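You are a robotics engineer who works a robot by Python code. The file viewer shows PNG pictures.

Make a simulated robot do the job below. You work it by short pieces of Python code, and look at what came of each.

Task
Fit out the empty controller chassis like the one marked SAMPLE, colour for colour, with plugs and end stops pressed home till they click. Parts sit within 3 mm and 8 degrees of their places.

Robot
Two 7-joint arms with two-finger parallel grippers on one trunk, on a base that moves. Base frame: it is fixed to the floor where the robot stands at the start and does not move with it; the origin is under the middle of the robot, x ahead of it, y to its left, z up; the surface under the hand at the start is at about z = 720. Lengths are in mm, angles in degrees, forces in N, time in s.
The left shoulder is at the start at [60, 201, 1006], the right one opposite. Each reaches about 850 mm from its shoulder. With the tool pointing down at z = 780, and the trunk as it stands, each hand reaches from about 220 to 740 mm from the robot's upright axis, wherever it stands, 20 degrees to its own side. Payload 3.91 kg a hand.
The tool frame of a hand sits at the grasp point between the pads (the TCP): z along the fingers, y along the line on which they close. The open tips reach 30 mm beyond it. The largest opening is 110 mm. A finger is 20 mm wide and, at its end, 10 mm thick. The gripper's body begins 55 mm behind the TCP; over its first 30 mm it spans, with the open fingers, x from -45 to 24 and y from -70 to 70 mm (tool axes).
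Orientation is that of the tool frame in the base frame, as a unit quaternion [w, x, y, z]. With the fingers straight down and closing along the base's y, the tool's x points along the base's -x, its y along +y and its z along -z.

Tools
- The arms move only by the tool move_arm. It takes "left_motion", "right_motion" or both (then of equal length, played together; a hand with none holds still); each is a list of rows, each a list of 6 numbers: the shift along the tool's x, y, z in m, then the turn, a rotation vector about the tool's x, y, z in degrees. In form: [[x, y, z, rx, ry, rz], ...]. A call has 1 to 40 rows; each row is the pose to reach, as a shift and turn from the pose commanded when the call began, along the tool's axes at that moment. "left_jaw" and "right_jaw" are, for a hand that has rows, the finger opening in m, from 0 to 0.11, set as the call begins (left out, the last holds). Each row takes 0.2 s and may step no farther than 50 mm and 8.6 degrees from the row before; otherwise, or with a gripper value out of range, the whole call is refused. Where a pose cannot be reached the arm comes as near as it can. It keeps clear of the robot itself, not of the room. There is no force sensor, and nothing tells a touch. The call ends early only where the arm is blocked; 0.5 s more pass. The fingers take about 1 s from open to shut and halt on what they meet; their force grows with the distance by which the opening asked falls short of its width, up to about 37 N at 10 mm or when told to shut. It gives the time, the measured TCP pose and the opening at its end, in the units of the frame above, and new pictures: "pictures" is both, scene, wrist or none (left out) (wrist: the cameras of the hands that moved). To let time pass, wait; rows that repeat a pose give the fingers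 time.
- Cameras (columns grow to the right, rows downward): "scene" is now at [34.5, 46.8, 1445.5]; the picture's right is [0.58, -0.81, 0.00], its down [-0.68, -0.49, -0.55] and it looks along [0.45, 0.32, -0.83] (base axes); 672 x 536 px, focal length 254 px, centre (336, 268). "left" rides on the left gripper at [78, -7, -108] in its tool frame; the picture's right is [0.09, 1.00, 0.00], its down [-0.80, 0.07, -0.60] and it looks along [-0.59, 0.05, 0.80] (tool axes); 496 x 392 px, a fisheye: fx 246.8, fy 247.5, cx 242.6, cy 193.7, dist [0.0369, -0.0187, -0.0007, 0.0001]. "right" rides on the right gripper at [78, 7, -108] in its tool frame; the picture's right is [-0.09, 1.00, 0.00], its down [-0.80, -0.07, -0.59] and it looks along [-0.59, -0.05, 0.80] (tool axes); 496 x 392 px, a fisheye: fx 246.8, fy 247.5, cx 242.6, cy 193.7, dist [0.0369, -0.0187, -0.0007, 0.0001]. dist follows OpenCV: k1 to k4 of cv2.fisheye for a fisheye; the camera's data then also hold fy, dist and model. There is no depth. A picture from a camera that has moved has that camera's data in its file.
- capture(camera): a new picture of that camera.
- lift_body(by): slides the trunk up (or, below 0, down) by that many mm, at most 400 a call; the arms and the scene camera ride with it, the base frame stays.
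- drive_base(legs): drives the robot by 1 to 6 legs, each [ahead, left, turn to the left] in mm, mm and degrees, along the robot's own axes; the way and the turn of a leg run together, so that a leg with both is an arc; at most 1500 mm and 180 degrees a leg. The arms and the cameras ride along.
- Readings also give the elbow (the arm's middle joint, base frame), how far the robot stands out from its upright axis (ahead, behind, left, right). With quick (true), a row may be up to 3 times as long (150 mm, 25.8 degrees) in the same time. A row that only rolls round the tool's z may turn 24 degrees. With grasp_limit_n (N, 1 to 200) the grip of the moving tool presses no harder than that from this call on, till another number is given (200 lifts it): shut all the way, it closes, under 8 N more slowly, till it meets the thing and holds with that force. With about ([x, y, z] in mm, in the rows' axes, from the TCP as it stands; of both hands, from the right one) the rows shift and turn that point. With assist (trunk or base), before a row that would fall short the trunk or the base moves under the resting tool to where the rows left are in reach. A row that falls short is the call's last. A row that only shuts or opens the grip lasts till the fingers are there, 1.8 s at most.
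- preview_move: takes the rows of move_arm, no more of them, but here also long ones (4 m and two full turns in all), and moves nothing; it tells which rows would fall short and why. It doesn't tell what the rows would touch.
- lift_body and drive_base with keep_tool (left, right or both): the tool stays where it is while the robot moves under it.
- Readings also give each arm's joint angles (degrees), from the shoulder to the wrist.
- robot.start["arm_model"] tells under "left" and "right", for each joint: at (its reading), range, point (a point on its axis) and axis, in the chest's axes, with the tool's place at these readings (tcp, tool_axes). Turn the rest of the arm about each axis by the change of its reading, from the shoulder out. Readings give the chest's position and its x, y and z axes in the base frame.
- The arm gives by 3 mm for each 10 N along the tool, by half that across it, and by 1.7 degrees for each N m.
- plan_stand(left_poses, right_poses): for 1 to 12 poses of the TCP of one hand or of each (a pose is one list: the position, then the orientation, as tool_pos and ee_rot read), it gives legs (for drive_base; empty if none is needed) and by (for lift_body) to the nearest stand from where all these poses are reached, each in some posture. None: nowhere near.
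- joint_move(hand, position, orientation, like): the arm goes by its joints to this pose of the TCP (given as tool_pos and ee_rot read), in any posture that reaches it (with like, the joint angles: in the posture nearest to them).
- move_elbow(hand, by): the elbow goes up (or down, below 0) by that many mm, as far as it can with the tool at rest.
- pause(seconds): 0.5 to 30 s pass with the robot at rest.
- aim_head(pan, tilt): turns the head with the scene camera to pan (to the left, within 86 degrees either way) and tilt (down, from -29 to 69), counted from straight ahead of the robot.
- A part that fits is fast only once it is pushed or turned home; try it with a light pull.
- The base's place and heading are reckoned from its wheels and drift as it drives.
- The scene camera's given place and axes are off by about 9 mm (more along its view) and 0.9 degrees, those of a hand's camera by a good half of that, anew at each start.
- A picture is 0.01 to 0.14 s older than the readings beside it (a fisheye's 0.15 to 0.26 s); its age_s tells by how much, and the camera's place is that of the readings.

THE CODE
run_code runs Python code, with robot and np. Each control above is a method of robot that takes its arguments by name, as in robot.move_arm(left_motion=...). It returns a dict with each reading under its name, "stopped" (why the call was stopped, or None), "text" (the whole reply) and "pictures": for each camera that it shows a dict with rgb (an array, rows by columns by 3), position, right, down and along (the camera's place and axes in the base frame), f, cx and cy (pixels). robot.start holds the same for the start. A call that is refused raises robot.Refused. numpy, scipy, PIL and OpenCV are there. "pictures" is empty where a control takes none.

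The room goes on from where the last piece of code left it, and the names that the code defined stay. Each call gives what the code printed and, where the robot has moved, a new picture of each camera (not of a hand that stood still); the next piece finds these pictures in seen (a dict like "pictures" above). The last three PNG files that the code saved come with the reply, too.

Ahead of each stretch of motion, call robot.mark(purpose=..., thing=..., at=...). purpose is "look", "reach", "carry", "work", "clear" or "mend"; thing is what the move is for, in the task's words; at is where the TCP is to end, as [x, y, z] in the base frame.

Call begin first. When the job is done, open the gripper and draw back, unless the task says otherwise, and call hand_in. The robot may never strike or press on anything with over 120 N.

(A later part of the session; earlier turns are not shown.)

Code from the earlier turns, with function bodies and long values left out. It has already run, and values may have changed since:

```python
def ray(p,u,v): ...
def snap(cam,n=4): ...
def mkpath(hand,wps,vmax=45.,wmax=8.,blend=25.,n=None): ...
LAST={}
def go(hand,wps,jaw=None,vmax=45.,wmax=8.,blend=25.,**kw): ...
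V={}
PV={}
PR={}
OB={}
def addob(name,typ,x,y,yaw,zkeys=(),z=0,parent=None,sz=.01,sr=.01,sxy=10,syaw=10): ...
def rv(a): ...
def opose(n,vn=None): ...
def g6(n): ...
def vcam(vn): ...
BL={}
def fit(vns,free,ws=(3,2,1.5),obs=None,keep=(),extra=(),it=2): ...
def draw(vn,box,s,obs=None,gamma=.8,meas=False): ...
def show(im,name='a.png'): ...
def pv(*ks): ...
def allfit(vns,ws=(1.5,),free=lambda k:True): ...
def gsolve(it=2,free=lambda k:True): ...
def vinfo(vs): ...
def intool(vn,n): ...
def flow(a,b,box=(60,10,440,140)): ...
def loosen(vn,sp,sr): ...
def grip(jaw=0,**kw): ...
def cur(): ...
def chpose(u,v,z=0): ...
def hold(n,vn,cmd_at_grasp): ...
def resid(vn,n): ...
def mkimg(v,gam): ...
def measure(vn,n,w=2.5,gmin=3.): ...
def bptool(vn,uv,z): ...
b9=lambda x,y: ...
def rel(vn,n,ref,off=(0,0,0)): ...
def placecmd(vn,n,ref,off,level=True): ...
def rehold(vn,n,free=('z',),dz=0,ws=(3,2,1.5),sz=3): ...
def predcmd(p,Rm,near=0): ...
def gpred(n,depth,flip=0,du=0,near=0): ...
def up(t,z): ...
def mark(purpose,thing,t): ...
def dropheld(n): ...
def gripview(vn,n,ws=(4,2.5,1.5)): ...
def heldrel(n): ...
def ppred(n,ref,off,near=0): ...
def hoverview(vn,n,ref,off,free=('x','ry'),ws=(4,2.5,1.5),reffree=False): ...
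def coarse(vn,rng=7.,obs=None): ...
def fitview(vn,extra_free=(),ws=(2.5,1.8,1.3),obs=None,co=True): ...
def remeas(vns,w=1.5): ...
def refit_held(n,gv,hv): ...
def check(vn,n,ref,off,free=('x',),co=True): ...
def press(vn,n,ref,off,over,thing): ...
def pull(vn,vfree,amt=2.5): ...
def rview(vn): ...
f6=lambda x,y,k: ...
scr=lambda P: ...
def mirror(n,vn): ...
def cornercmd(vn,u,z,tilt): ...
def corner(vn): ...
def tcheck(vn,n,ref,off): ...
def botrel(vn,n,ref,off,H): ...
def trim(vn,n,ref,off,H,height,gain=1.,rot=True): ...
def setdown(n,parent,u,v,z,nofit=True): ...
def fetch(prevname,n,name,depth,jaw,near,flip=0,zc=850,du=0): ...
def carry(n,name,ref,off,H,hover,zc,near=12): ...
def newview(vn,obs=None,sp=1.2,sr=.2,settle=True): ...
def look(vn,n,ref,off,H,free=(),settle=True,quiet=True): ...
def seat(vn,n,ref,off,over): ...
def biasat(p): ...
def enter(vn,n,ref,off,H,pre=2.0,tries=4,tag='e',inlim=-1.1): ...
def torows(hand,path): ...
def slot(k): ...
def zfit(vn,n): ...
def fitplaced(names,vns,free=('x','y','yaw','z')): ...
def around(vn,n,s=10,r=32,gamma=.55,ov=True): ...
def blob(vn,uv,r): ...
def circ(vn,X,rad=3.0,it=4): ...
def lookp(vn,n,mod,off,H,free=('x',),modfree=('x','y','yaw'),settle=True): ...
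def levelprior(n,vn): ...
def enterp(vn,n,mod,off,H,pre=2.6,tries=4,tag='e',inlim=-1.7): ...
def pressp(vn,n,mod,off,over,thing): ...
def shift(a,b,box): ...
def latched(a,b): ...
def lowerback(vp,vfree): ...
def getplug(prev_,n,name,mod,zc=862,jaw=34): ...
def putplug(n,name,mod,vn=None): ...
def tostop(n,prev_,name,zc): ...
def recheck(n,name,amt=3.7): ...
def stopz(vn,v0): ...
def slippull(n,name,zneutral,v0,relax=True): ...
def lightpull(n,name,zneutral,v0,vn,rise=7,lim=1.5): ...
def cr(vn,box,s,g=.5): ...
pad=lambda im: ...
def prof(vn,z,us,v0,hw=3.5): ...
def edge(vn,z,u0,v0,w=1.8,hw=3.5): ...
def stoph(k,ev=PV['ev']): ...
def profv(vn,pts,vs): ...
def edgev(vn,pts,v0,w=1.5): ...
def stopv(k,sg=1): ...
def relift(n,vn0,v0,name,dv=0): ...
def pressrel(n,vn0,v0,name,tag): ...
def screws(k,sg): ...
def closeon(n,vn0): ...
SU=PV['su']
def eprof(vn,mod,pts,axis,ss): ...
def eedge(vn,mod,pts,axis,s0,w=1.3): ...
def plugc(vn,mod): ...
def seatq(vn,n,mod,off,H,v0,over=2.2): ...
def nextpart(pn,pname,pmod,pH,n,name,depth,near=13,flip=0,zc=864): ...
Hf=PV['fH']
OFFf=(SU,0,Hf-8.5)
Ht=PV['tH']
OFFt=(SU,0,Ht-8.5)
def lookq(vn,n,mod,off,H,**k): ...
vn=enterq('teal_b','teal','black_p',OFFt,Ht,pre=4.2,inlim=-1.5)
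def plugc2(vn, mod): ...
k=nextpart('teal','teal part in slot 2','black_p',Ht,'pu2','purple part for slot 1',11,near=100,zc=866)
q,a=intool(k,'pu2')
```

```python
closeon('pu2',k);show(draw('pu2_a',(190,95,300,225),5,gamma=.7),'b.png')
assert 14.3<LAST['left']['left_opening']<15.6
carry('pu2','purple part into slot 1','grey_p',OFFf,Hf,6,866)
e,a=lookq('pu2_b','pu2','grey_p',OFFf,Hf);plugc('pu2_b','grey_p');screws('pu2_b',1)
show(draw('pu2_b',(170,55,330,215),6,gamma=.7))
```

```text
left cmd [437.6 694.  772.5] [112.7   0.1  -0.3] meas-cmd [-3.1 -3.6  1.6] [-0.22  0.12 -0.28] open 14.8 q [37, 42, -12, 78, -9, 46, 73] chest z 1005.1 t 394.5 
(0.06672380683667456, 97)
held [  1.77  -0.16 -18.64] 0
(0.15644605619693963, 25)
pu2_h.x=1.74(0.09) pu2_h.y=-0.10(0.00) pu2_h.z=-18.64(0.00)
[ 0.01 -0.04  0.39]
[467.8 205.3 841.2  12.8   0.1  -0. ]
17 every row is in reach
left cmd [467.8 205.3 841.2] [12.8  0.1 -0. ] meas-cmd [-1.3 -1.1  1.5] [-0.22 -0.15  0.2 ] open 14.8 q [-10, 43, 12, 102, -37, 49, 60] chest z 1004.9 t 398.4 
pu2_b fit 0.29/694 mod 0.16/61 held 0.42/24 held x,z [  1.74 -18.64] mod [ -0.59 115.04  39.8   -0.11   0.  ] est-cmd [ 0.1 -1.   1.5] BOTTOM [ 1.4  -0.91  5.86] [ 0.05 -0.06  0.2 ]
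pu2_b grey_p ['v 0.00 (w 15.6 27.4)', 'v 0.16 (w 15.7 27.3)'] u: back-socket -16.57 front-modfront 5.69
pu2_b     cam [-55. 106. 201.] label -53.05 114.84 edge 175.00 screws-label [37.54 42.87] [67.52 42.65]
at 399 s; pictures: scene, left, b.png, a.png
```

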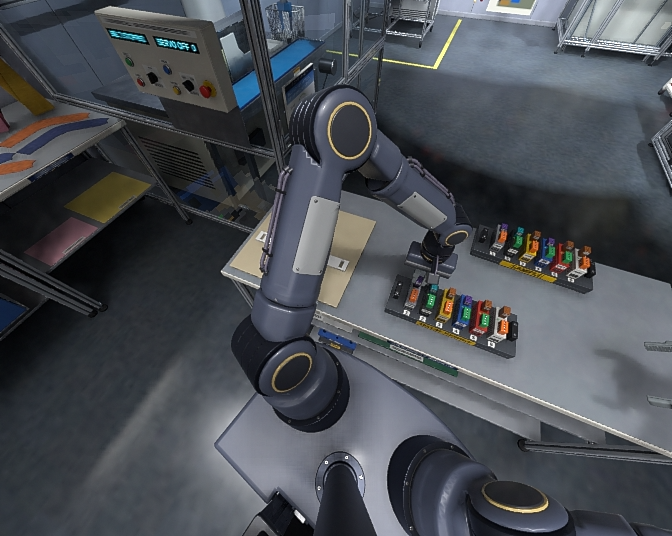

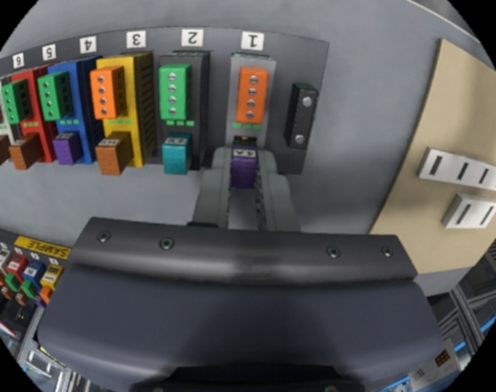

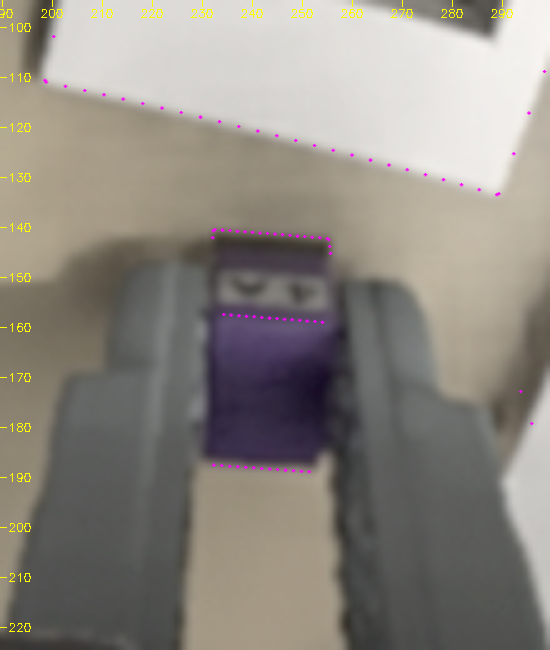

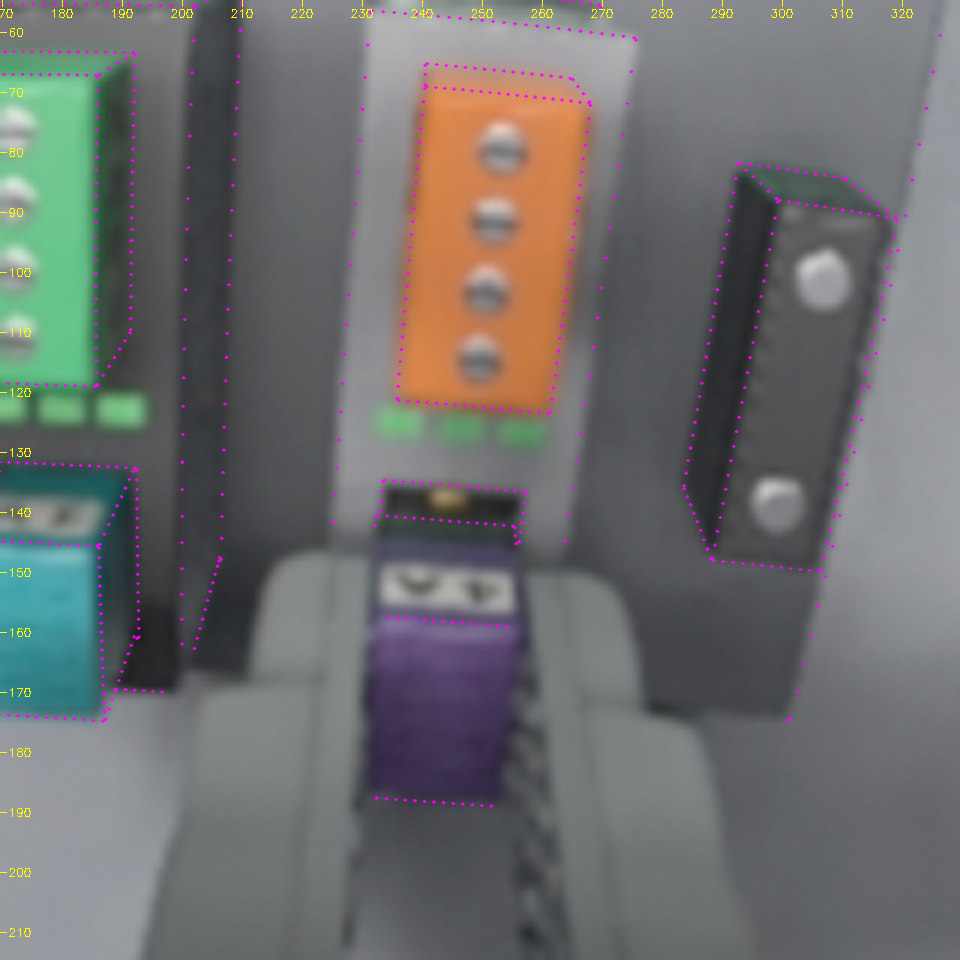

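```python
vn=enterq('pu2_b','pu2','grey_p',OFFf,Hf,pre=3.4,inlim=-1.5)
if vn: seatq(vn,'pu2','grey_p',OFFf,Hf,114.9);screws('pu2_s',1)
```

```text
trim [-1.21  0.65 -9.26  0.    0.    0.  ]
left cmd [466.6 206.  831.9] [12.8  0.1 -0. ] meas-cmd [-1.4 -2.8  4.2] [-0.02  0.11 -0.14] open 14.8 q [-11, 44, 11, 102, -37, 48, 61] chest z 1005.2 t 399.5 
pu2_e0 fit 0.31/694 mod 0.16/56 held 0.27/26 held x,z [  1.74 -18.64] mod [ -0.55 114.95  39.8   -0.04   0.  ] est-cmd [-0.4 -2.1  4.7] BOTTOM [-0.35 -0.79 -0.13] [ 0.12 -0.15  0.03]
trim [ 0.18  0.72 -3.27  0.    0.    0.  ]
left cmd [466.8 206.7 831.9] [12.8  0.1 -0. ] meas-cmd [-0.9 -3.8  1.9] [-0.02  0.11 -0.03] open 14.8 q [-10, 44, 11, 102, -38, 48, 61] chest z 1004.7 t 400.7 
pu2_e1 fit 0.30/677 mod 0.15/59 held 0.30/17 held x,z [  1.74 -18.64] mod [ -0.74 114.98  39.8   -0.11   0.  ] est-cmd [-0.7 -2.   1.2] BOTTOM [-0.08 -0.03 -3.64] [ 0.08 -0.16  0.16]
seat [ 0.05 -0.02 -7.06  0.    0.    0.  ]
left cmd [466.9 206.7 824.8] [12.8  0.1 -0. ] meas-cmd [-1.3 -3.8  3.1] [ 0.09  0.12 -0.03] open 14.8 q [-11, 45, 11, 102, -38, 47, 61] chest z 1005.0 t 401.8 
pu2_s fit 0.32/647 mod 0.12/48 held 0.20/16 held x,z [  1.74 -18.64] mod [ -0.58 114.81  39.8   -0.17   0.  ] est-cmd [-0.4 -2.3  3.6] BOTTOM [ 0.03 -0.21 -8.29] [ 0.14 -0.17  0.25]
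pu2_s grey_p ['v -0.09 (w 15.6 27.5)', 'v 0.15 (w 15.7 27.5)'] u: back-socket -16.63 front-modfront 4.44
pu2_s     cam [-57. 106. 187.] label -52.74 114.88 edge 175.06 screws-label [37.43 42.87] [67.03 42.59]
at 402 s; pictures: scene, left, a.png
```

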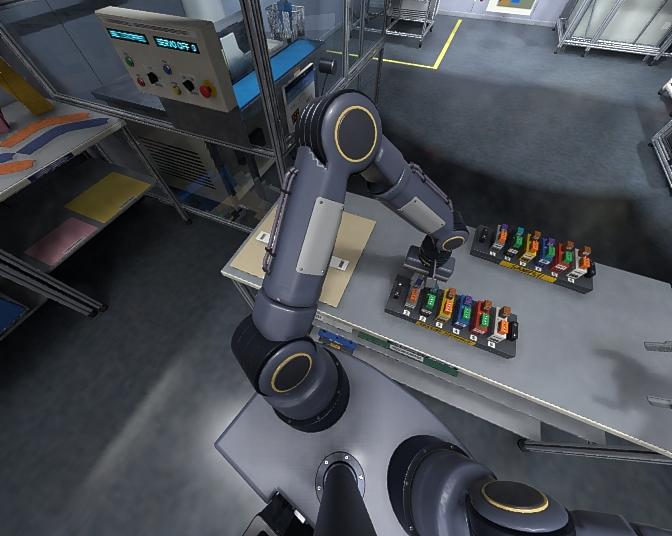

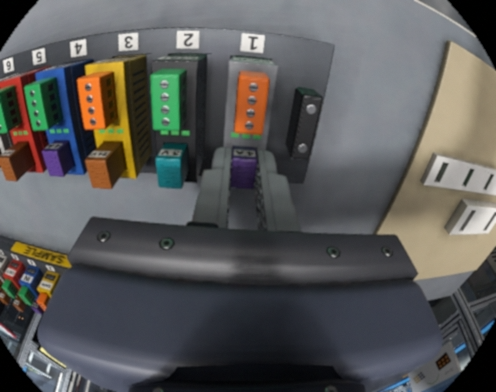

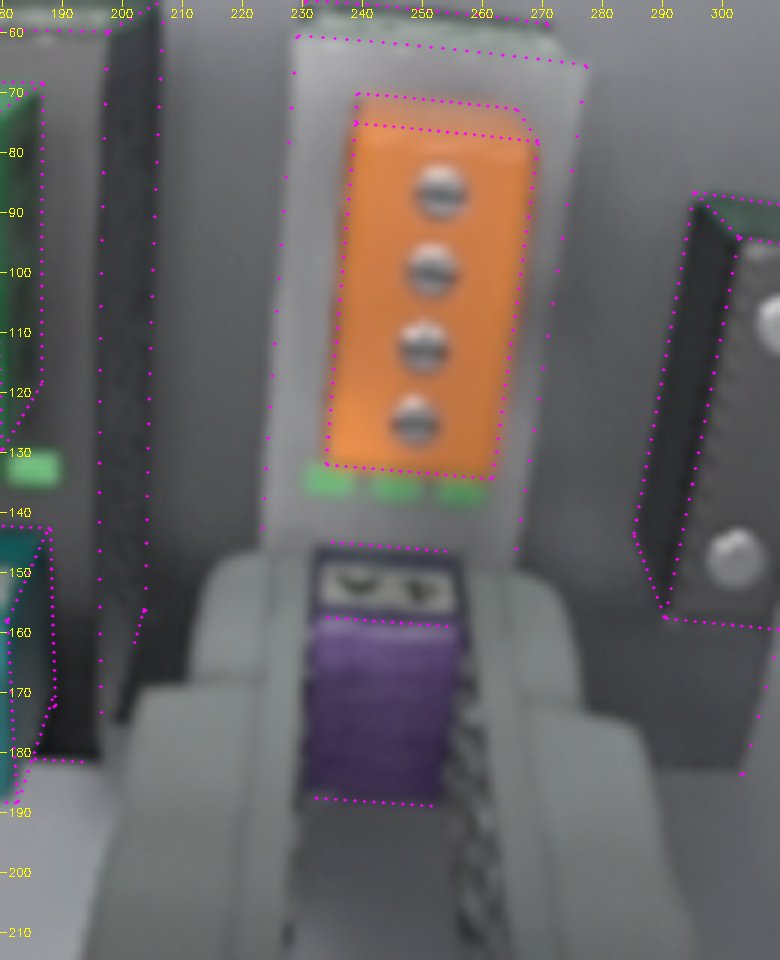

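```python
def sidev(k,sg):
    p2,R2=opose('chassis');c=R2.T@(vcam(k)['position']-p2);ev=157.87*sg
    us=np.arange(-20,8,.7)
    ib=edgev(k,[(u,0) for u in us],ev-sg*7.8);ot=edgev(k,[(u,24.5) for u in us],ev+sg*7.6,1.2);it=edgev(k,[(u,24.5) for u in us],ev-sg*7.6,1.2)
    ce=edgev(k,[(u,0) for u in np.arange(-58,-30,.7)],175*sg);lb=np.mean([edgev(k,[(u,0) for u in np.arange(-58,-48,.5)],115*sg+s*8) for s in(-1,1)])
    sc=np.mean([edgev(k,[(u,25.7) for u in np.arange(-16,-14.3,.2)],ev+s*3.2,1.2) for s in(-1,1)])
    print('%-8s'%k,c.round(0),'label %.2f edge %.2f | inner bottom %.2f inner top %.2f outer top %.2f screw %.2f'%tuple(abs(x) for x in(lb,ce,ib,it,ot,sc)))
for k in['g_b','grey_e0','g_s','o3_b','o3_e0','o3_p1','o3_q','pu2_b','pu2_e0','pu2_e1','pu2_s']: sidev(k,1)
for k in['o1_b','o1_e0','o1_p1','o1_q','br1_b','br1_e0','br1_s']: sidev(k,-1)
```

```text
g_b      [-79. 110. 183.] label 115.03 edge 175.01 | inner bottom 151.14 inner top 150.62 outer top 165.91 screw 158.35
grey_e0  [-79. 108. 176.] label 115.03 edge 174.99 | inner bottom 151.16 inner top 151.54 outer top 165.89 screw 158.51
g_s      [-78. 107. 160.] label 115.04 edge 174.98 | inner bottom 151.30 inner top 151.48 outer top 165.96 screw 158.62
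o3_b     [-96. 108. 202.] label 114.82 edge 174.85 | inner bottom 151.10 inner top 149.90 outer top 165.48 screw 158.19
o3_e0    [-99. 106. 193.] label 114.87 edge 174.87 | inner bottom 151.24 inner top 149.91 outer top 165.63 screw 158.41
o3_p1    [-99. 106. 188.] label 114.83 edge 174.86 | inner bottom 151.30 inner top 150.03 outer top 165.45 screw 158.46
o3_q     [-100.  106.  192.] label 114.88 edge 174.87 | inner bottom 151.20 inner top 149.95 outer top 165.52 screw 158.47
pu2_b    [-55. 106. 201.] label 114.84 edge 175.00 | inner bottom 150.52 inner top 150.81 outer top 165.54 screw 157.78
pu2_e0   [-57. 106. 195.] label 114.86 edge 175.02 | inner bottom 150.57 inner top 150.84 outer top 165.49 screw 157.79
pu2_e1   [-57. 107. 191.] label 114.89 edge 175.03 | inner bottom 150.61 inner top 150.89 outer top 165.46 screw 157.91
pu2_s    [-57. 106. 187.] label 114.88 edge 175.06 | inner bottom 150.62 inner top 150.93 outer top 165.30 screw 157.82
o1_b     [ -97. -121.  202.] label 114.96 edge 174.88 | inner bottom 151.04 inner top 149.86 outer top 164.99 screw 157.91
o1_e0    [ -99. -122.  194.] label 114.97 edge 174.97 | inner bottom 150.17 inner top 149.93 outer top 164.88 screw 157.99
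o1_p1    [ -98. -122.  188.] label 114.99 edge 174.95 | inner bottom 149.53 inner top 149.97 outer top 164.88 screw 158.00
o1_q     [ -98. -124.  190.] label 114.97 edge 174.90 | inner bottom 149.53 inner top 149.85 outer top 164.83 screw 157.96
br1_b    [ -53. -122.  207.] label 114.89 edge 174.53 | inner bottom 150.24 inner top 151.05 outer top 165.12 screw 157.67
br1_e0   [ -55. -123.  200.] label 114.87 edge 174.73 | inner bottom 150.20 inner top 151.08 outer top 165.16 screw 157.65
br1_s    [ -56. -123.  195.] label 114.90 edge 174.83 | inner bottom 150.27 inner top 151.05 outer top 165.04 screw 157.72
at 402 s; pictures: none, as the robot has not moved
```

```python
t=cur();g=np.array([440,290,935,12.8,0,0.])
setdown('pu2','grey_p',SU,0,Hf-8.5)
mark('clear','purple part in slot 1',g);grip(33)
go('left',[up(t,885),g],blend=25)
newview('fin',sp=3);print(fitview('fin'));BL.pop('fin')
show(draw('fin',(20,30,300,215),5,gamma=.75),'a.png')
V['St']=snap('scene',12);V['Rt']=snap('right',12)
show(np.vstack([cr('St',(465,215,605,300),8,.75),cr('St',(380,270,520,360),8,.75)]),'b.png')
show(np.hstack([cr('Rt',(0,80,150,210),7,.6),cr('Rt',(185,105,295,235),7,.6)]),'c.png')
```

```text
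left cmd [466.9 206.7 824.8] [12.8  0.1 -0. ] meas-cmd [-2.7 -2.7  2.1] [ 0.09  0.12 -0.03] open 32.8 q [-11, 45, 11, 102, -38, 47, 61] chest z 1004.9 t 403.7 
left cmd [440. 290. 935.] [12.8  0.   0. ] meas-cmd [-1.9 -2.3  0.1] [ 0.11  0.01 -0.17] open 32.8 q [-1, 24, 16, 107, -30, 60, 47] chest z 1004.5 t 405.3 
(0.23230478155404777, 692)
at 406 s; pictures: scene, left, a.png, b.png, c.png
```

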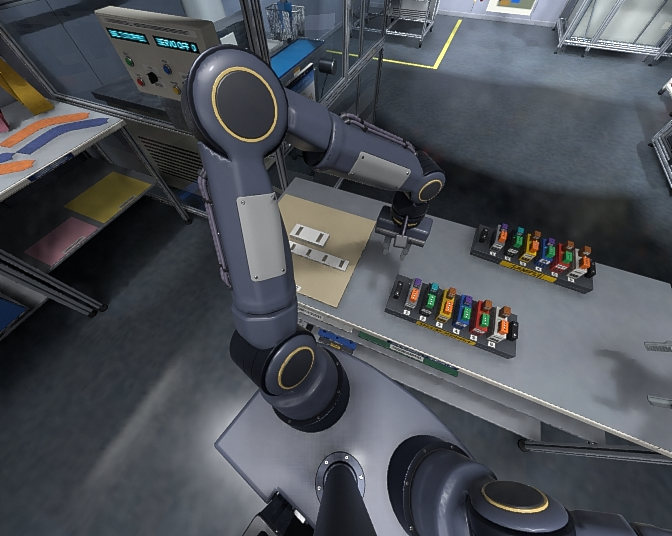

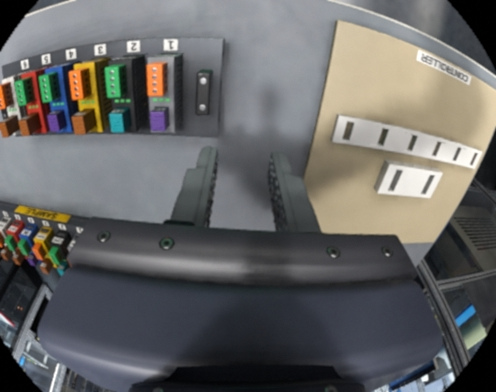

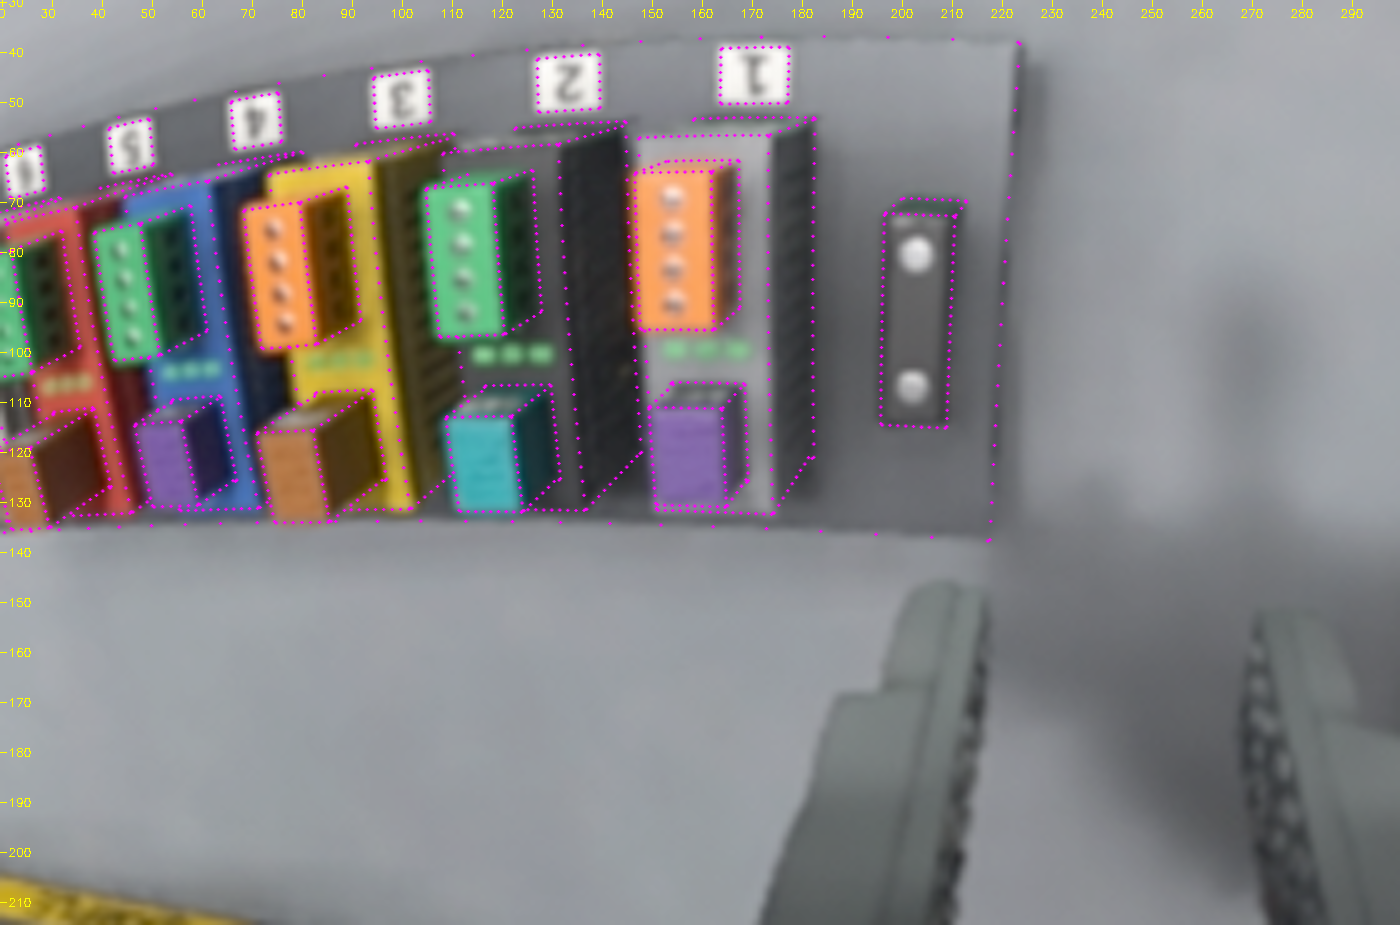

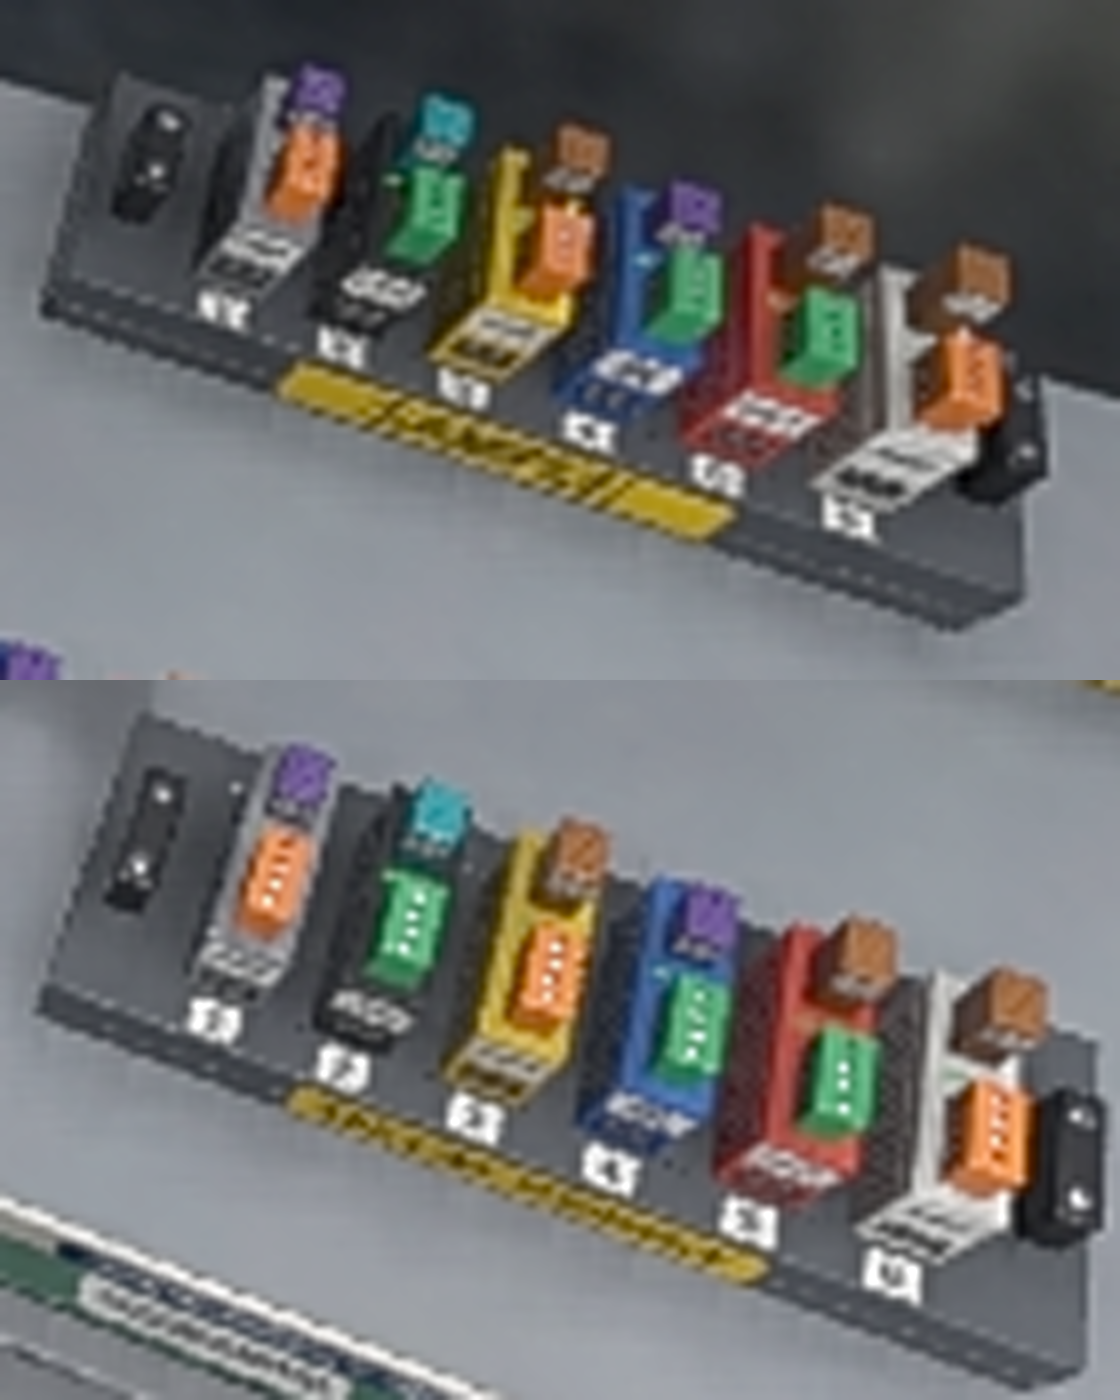

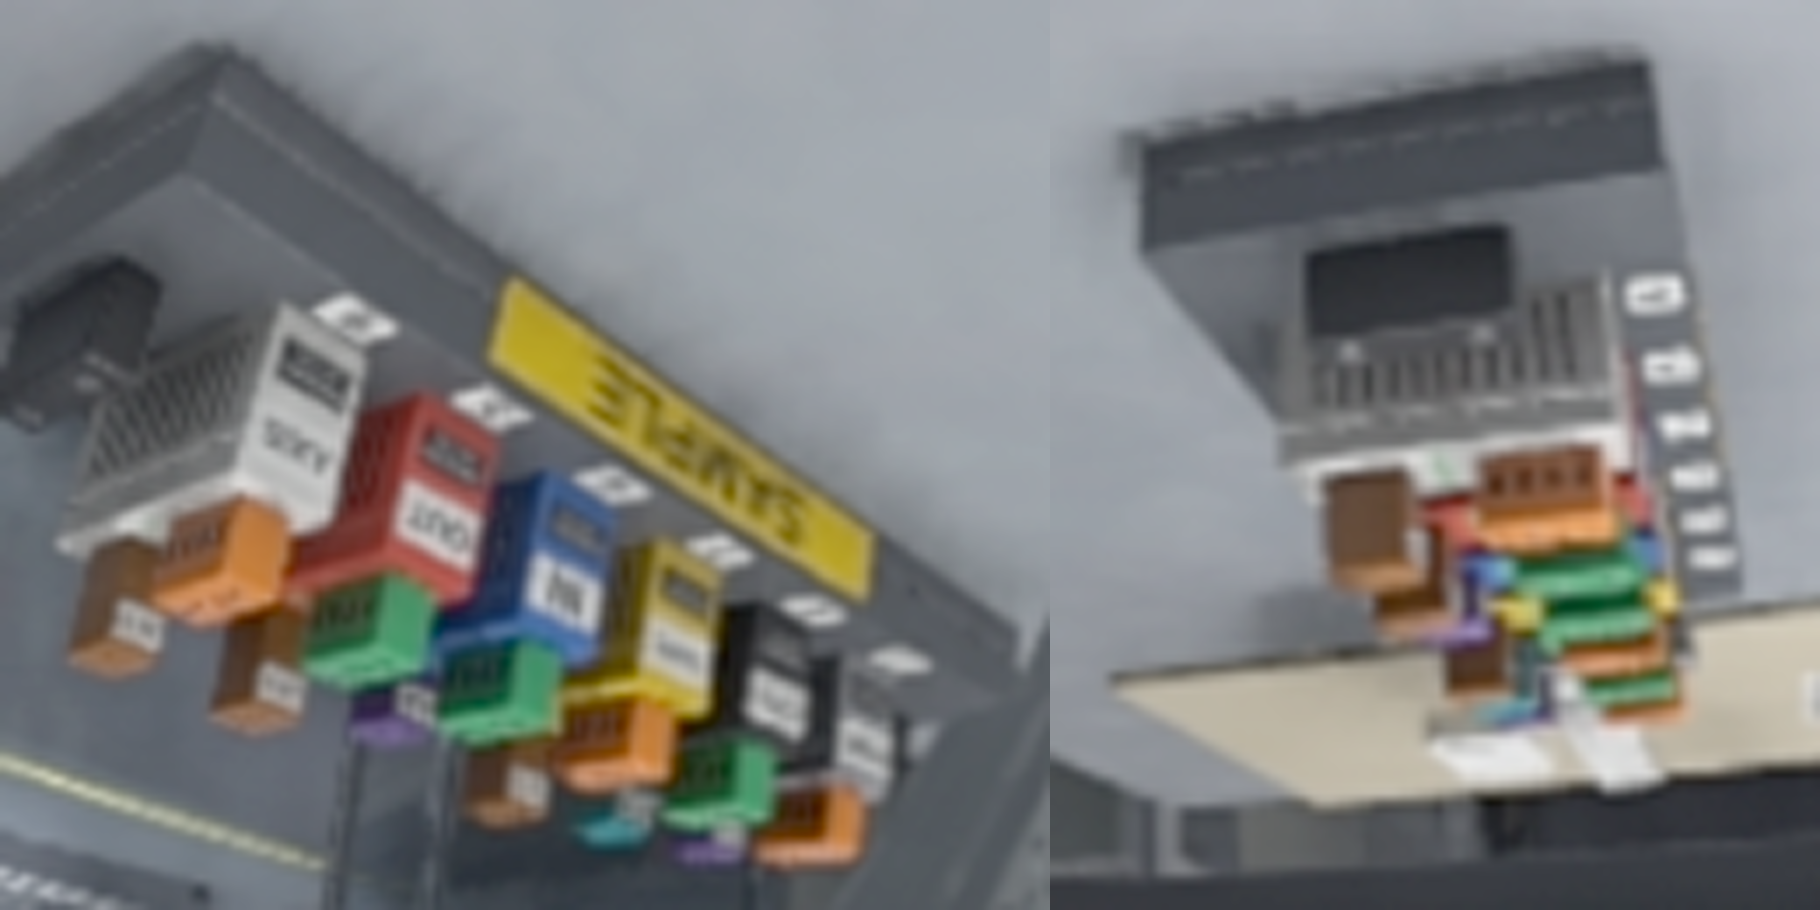

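```python
rview('Rf');vn='Rf';cam=vcam(vn)
# sample chassis pose from its top corners / label in the scene and right pictures
p2,R2=opose('chassis')
def hit(u,v,z): d=ray(cam,u,v);return cam['position']+d*(z-cam['position'][2])/d[2]
c=hit(187/7-.5,80+172/7-.5,p2[2]);l6=hit(355/7-.5,80+317/7-.5,p2[2]);l1=hit(902/7-.5,80+658/7-.5,p2[2])
d=l1-l6;yaw=np.degrees(np.arctan2(d[1],d[0]))-90;Rz=rv(np.array([0,0,yaw]));ctr=l6-Rz@[-52.9,-115,0];print(np.linalg.norm(d),yaw,ctr,c,ctr+Rz@[-62,-175,0])
addob('smp','chassis',ctr[0],ctr[1],yaw,zkeys=OB['chassis']['zkeys'],z=PV['chassis.z'],sz=1.5,sxy=4,syaw=2)
names=['smp']
for n in['es2_p','white_p','red_p','blue_p','yellow_p','black_p','grey_p','o1_p','g3_p','g2_p','o2_p','g1_p','o3_p','br1_p','br2_p','pu1_p','br3_p','teal_p','pu2_p']:
    par=OB[n]['parent'];addob('s'+n,OB[n]['type'],PV[n+'.x'],PV[n+'.y'],0,z=PV[n+'.z'],parent='smp' if par=='chassis' else 's'+par,sz=3,sxy=.3,syaw=.1);names.append('s'+n)
    if par!='chassis' or n=='es2_p': OB['s'+n]['nofit']=True
V[vn]['obs']=names
print(fit([vn],lambda k:k.startswith('smp.'),ws=(3,2,1.4)));pv('smp')
for n in['ses2_p','so1_p','sg3_p','sg2_p','sbr1_p','sbr2_p','spu1_p','sbr3_p']:
    OB[n]['nofit']=False;z0=PV[n+'.z'];fit([vn],lambda k:k==n+'.z',ws=(2,1.4),obs=[n]);print(n,'sample z %.1f mine %.1f'%(PV[n+'.z'],z0));PV[n+'.z']=z0
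BL.pop(vn);show(draw(vn,(0,80,150,210),8,gamma=.6))
sv={n:PV[n+'.z'] for n in['br1_p','br2_p','pu1_p','br3_p','teal_p','pu2_p']}
for n,vs in(('br1_p',['br2_b','br2_s']),('br2_p',['pu1_b','pu1_s']),('pu1_p',['br3_b','br3_s']),('br3_p',['teal_b','teal_s']),('teal_p',['pu2_b','fin']),('pu2_p',['fin'])):
    PR[n+'.z']=(PV[n+'.z'],3);fitplaced([n],vs,('x','y','z','yaw'));print(n,'model z',round(sv[n],1))
```

```text
(0.49961903901769134, 244)
226.98650606895967 10.275992772493694 [816.09 -46.17 753.42] [ 785.34 -227.81  753.42] [ 786.3  -229.42  753.42]
(0.3250796912257742, 228)
smp.x=818.90(0.46) smp.y=-44.06(0.61) smp.z=-1.20(0.34) smp.yaw=9.97(0.13)
ses2_p sample z 25.7 mine 25.0
so1_p sample z 20.3 mine 19.4
sg3_p sample z 20.3 mine 19.4
sg2_p sample z 20.2 mine 19.4
sbr1_p sample z 26.8 mine 26.2
sbr2_p sample z 26.9 mine 26.2
spu1_p sample z 17.0 mine 16.4
sbr3_p sample z 26.4 mine 26.2
br1_p.x=24.06(0.29) br1_p.y=-0.65(0.16) br1_p.z=24.51(0.47) br1_p.yaw=-0.35(0.39)
br1_p model z 26.2
br2_p.x=24.40(0.28) br2_p.y=-0.74(0.15) br2_p.z=24.41(0.45) br2_p.yaw=-0.56(0.38)
br2_p model z 26.2
pu1_p.x=24.00(0.30) pu1_p.y=-0.92(0.17) pu1_p.z=15.09(0.58) pu1_p.yaw=-0.07(0.45)
pu1_p model z 16.4
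br3_p.x=24.08(0.27) br3_p.y=-0.62(0.16) br3_p.z=24.66(0.45) br3_p.yaw=-0.25(0.39)
br3_p model z 26.2
teal_p.x=23.66(0.22) teal_p.y=-0.78(0.15) teal_p.z=19.84(0.41) teal_p.yaw=0.12(0.44)
teal_p model z 20.6
pu2_p.x=23.09(0.39) pu2_p.y=0.07(0.36) pu2_p.z=17.69(1.09) pu2_p.yaw=0.31(0.61)
pu2_p model z 16.4
at 406 s; pictures: a.png
```

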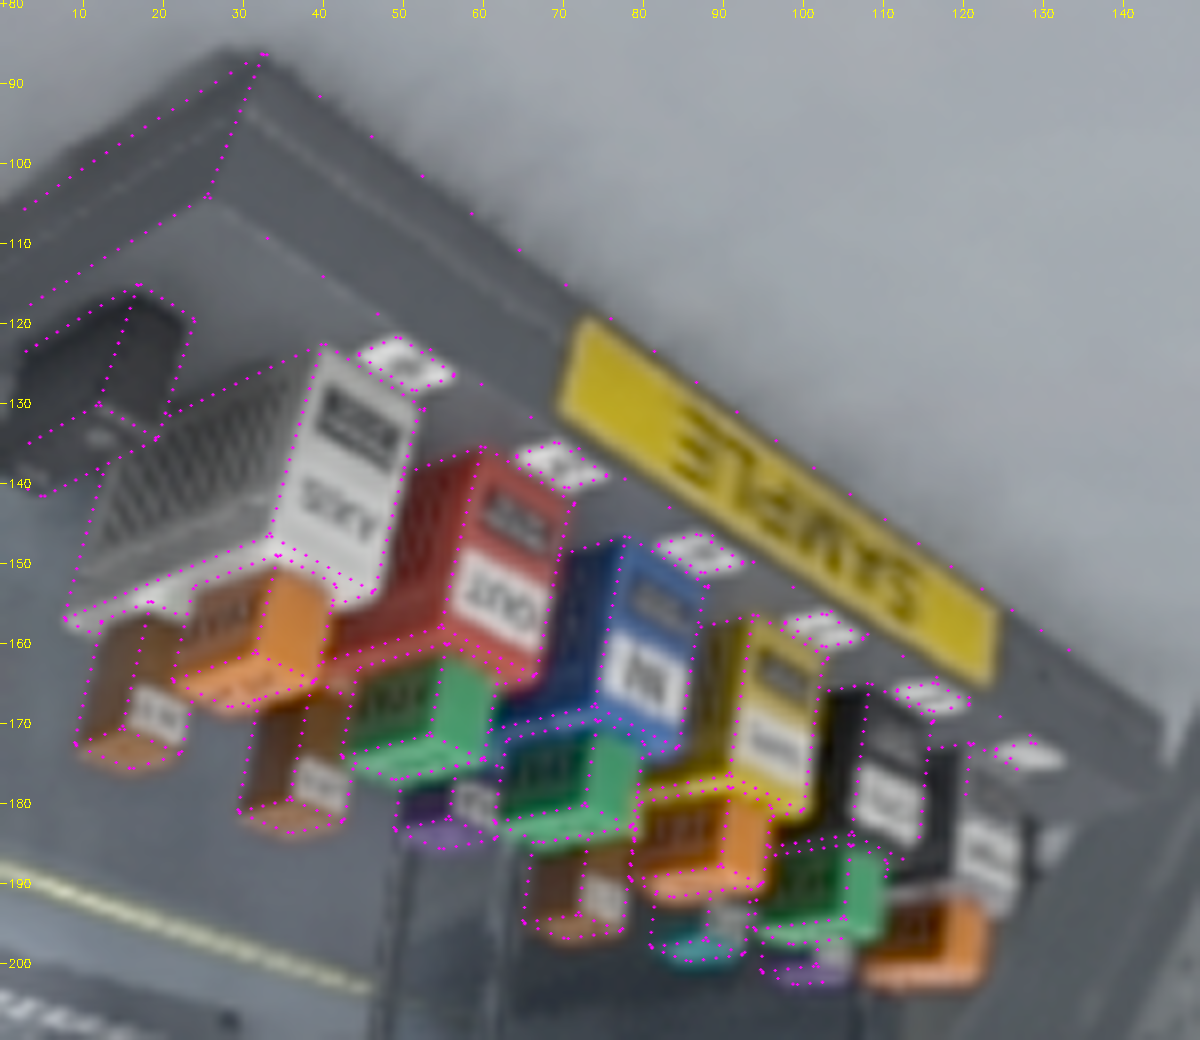

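Request:
hand_in()

```text
Handed in.
```

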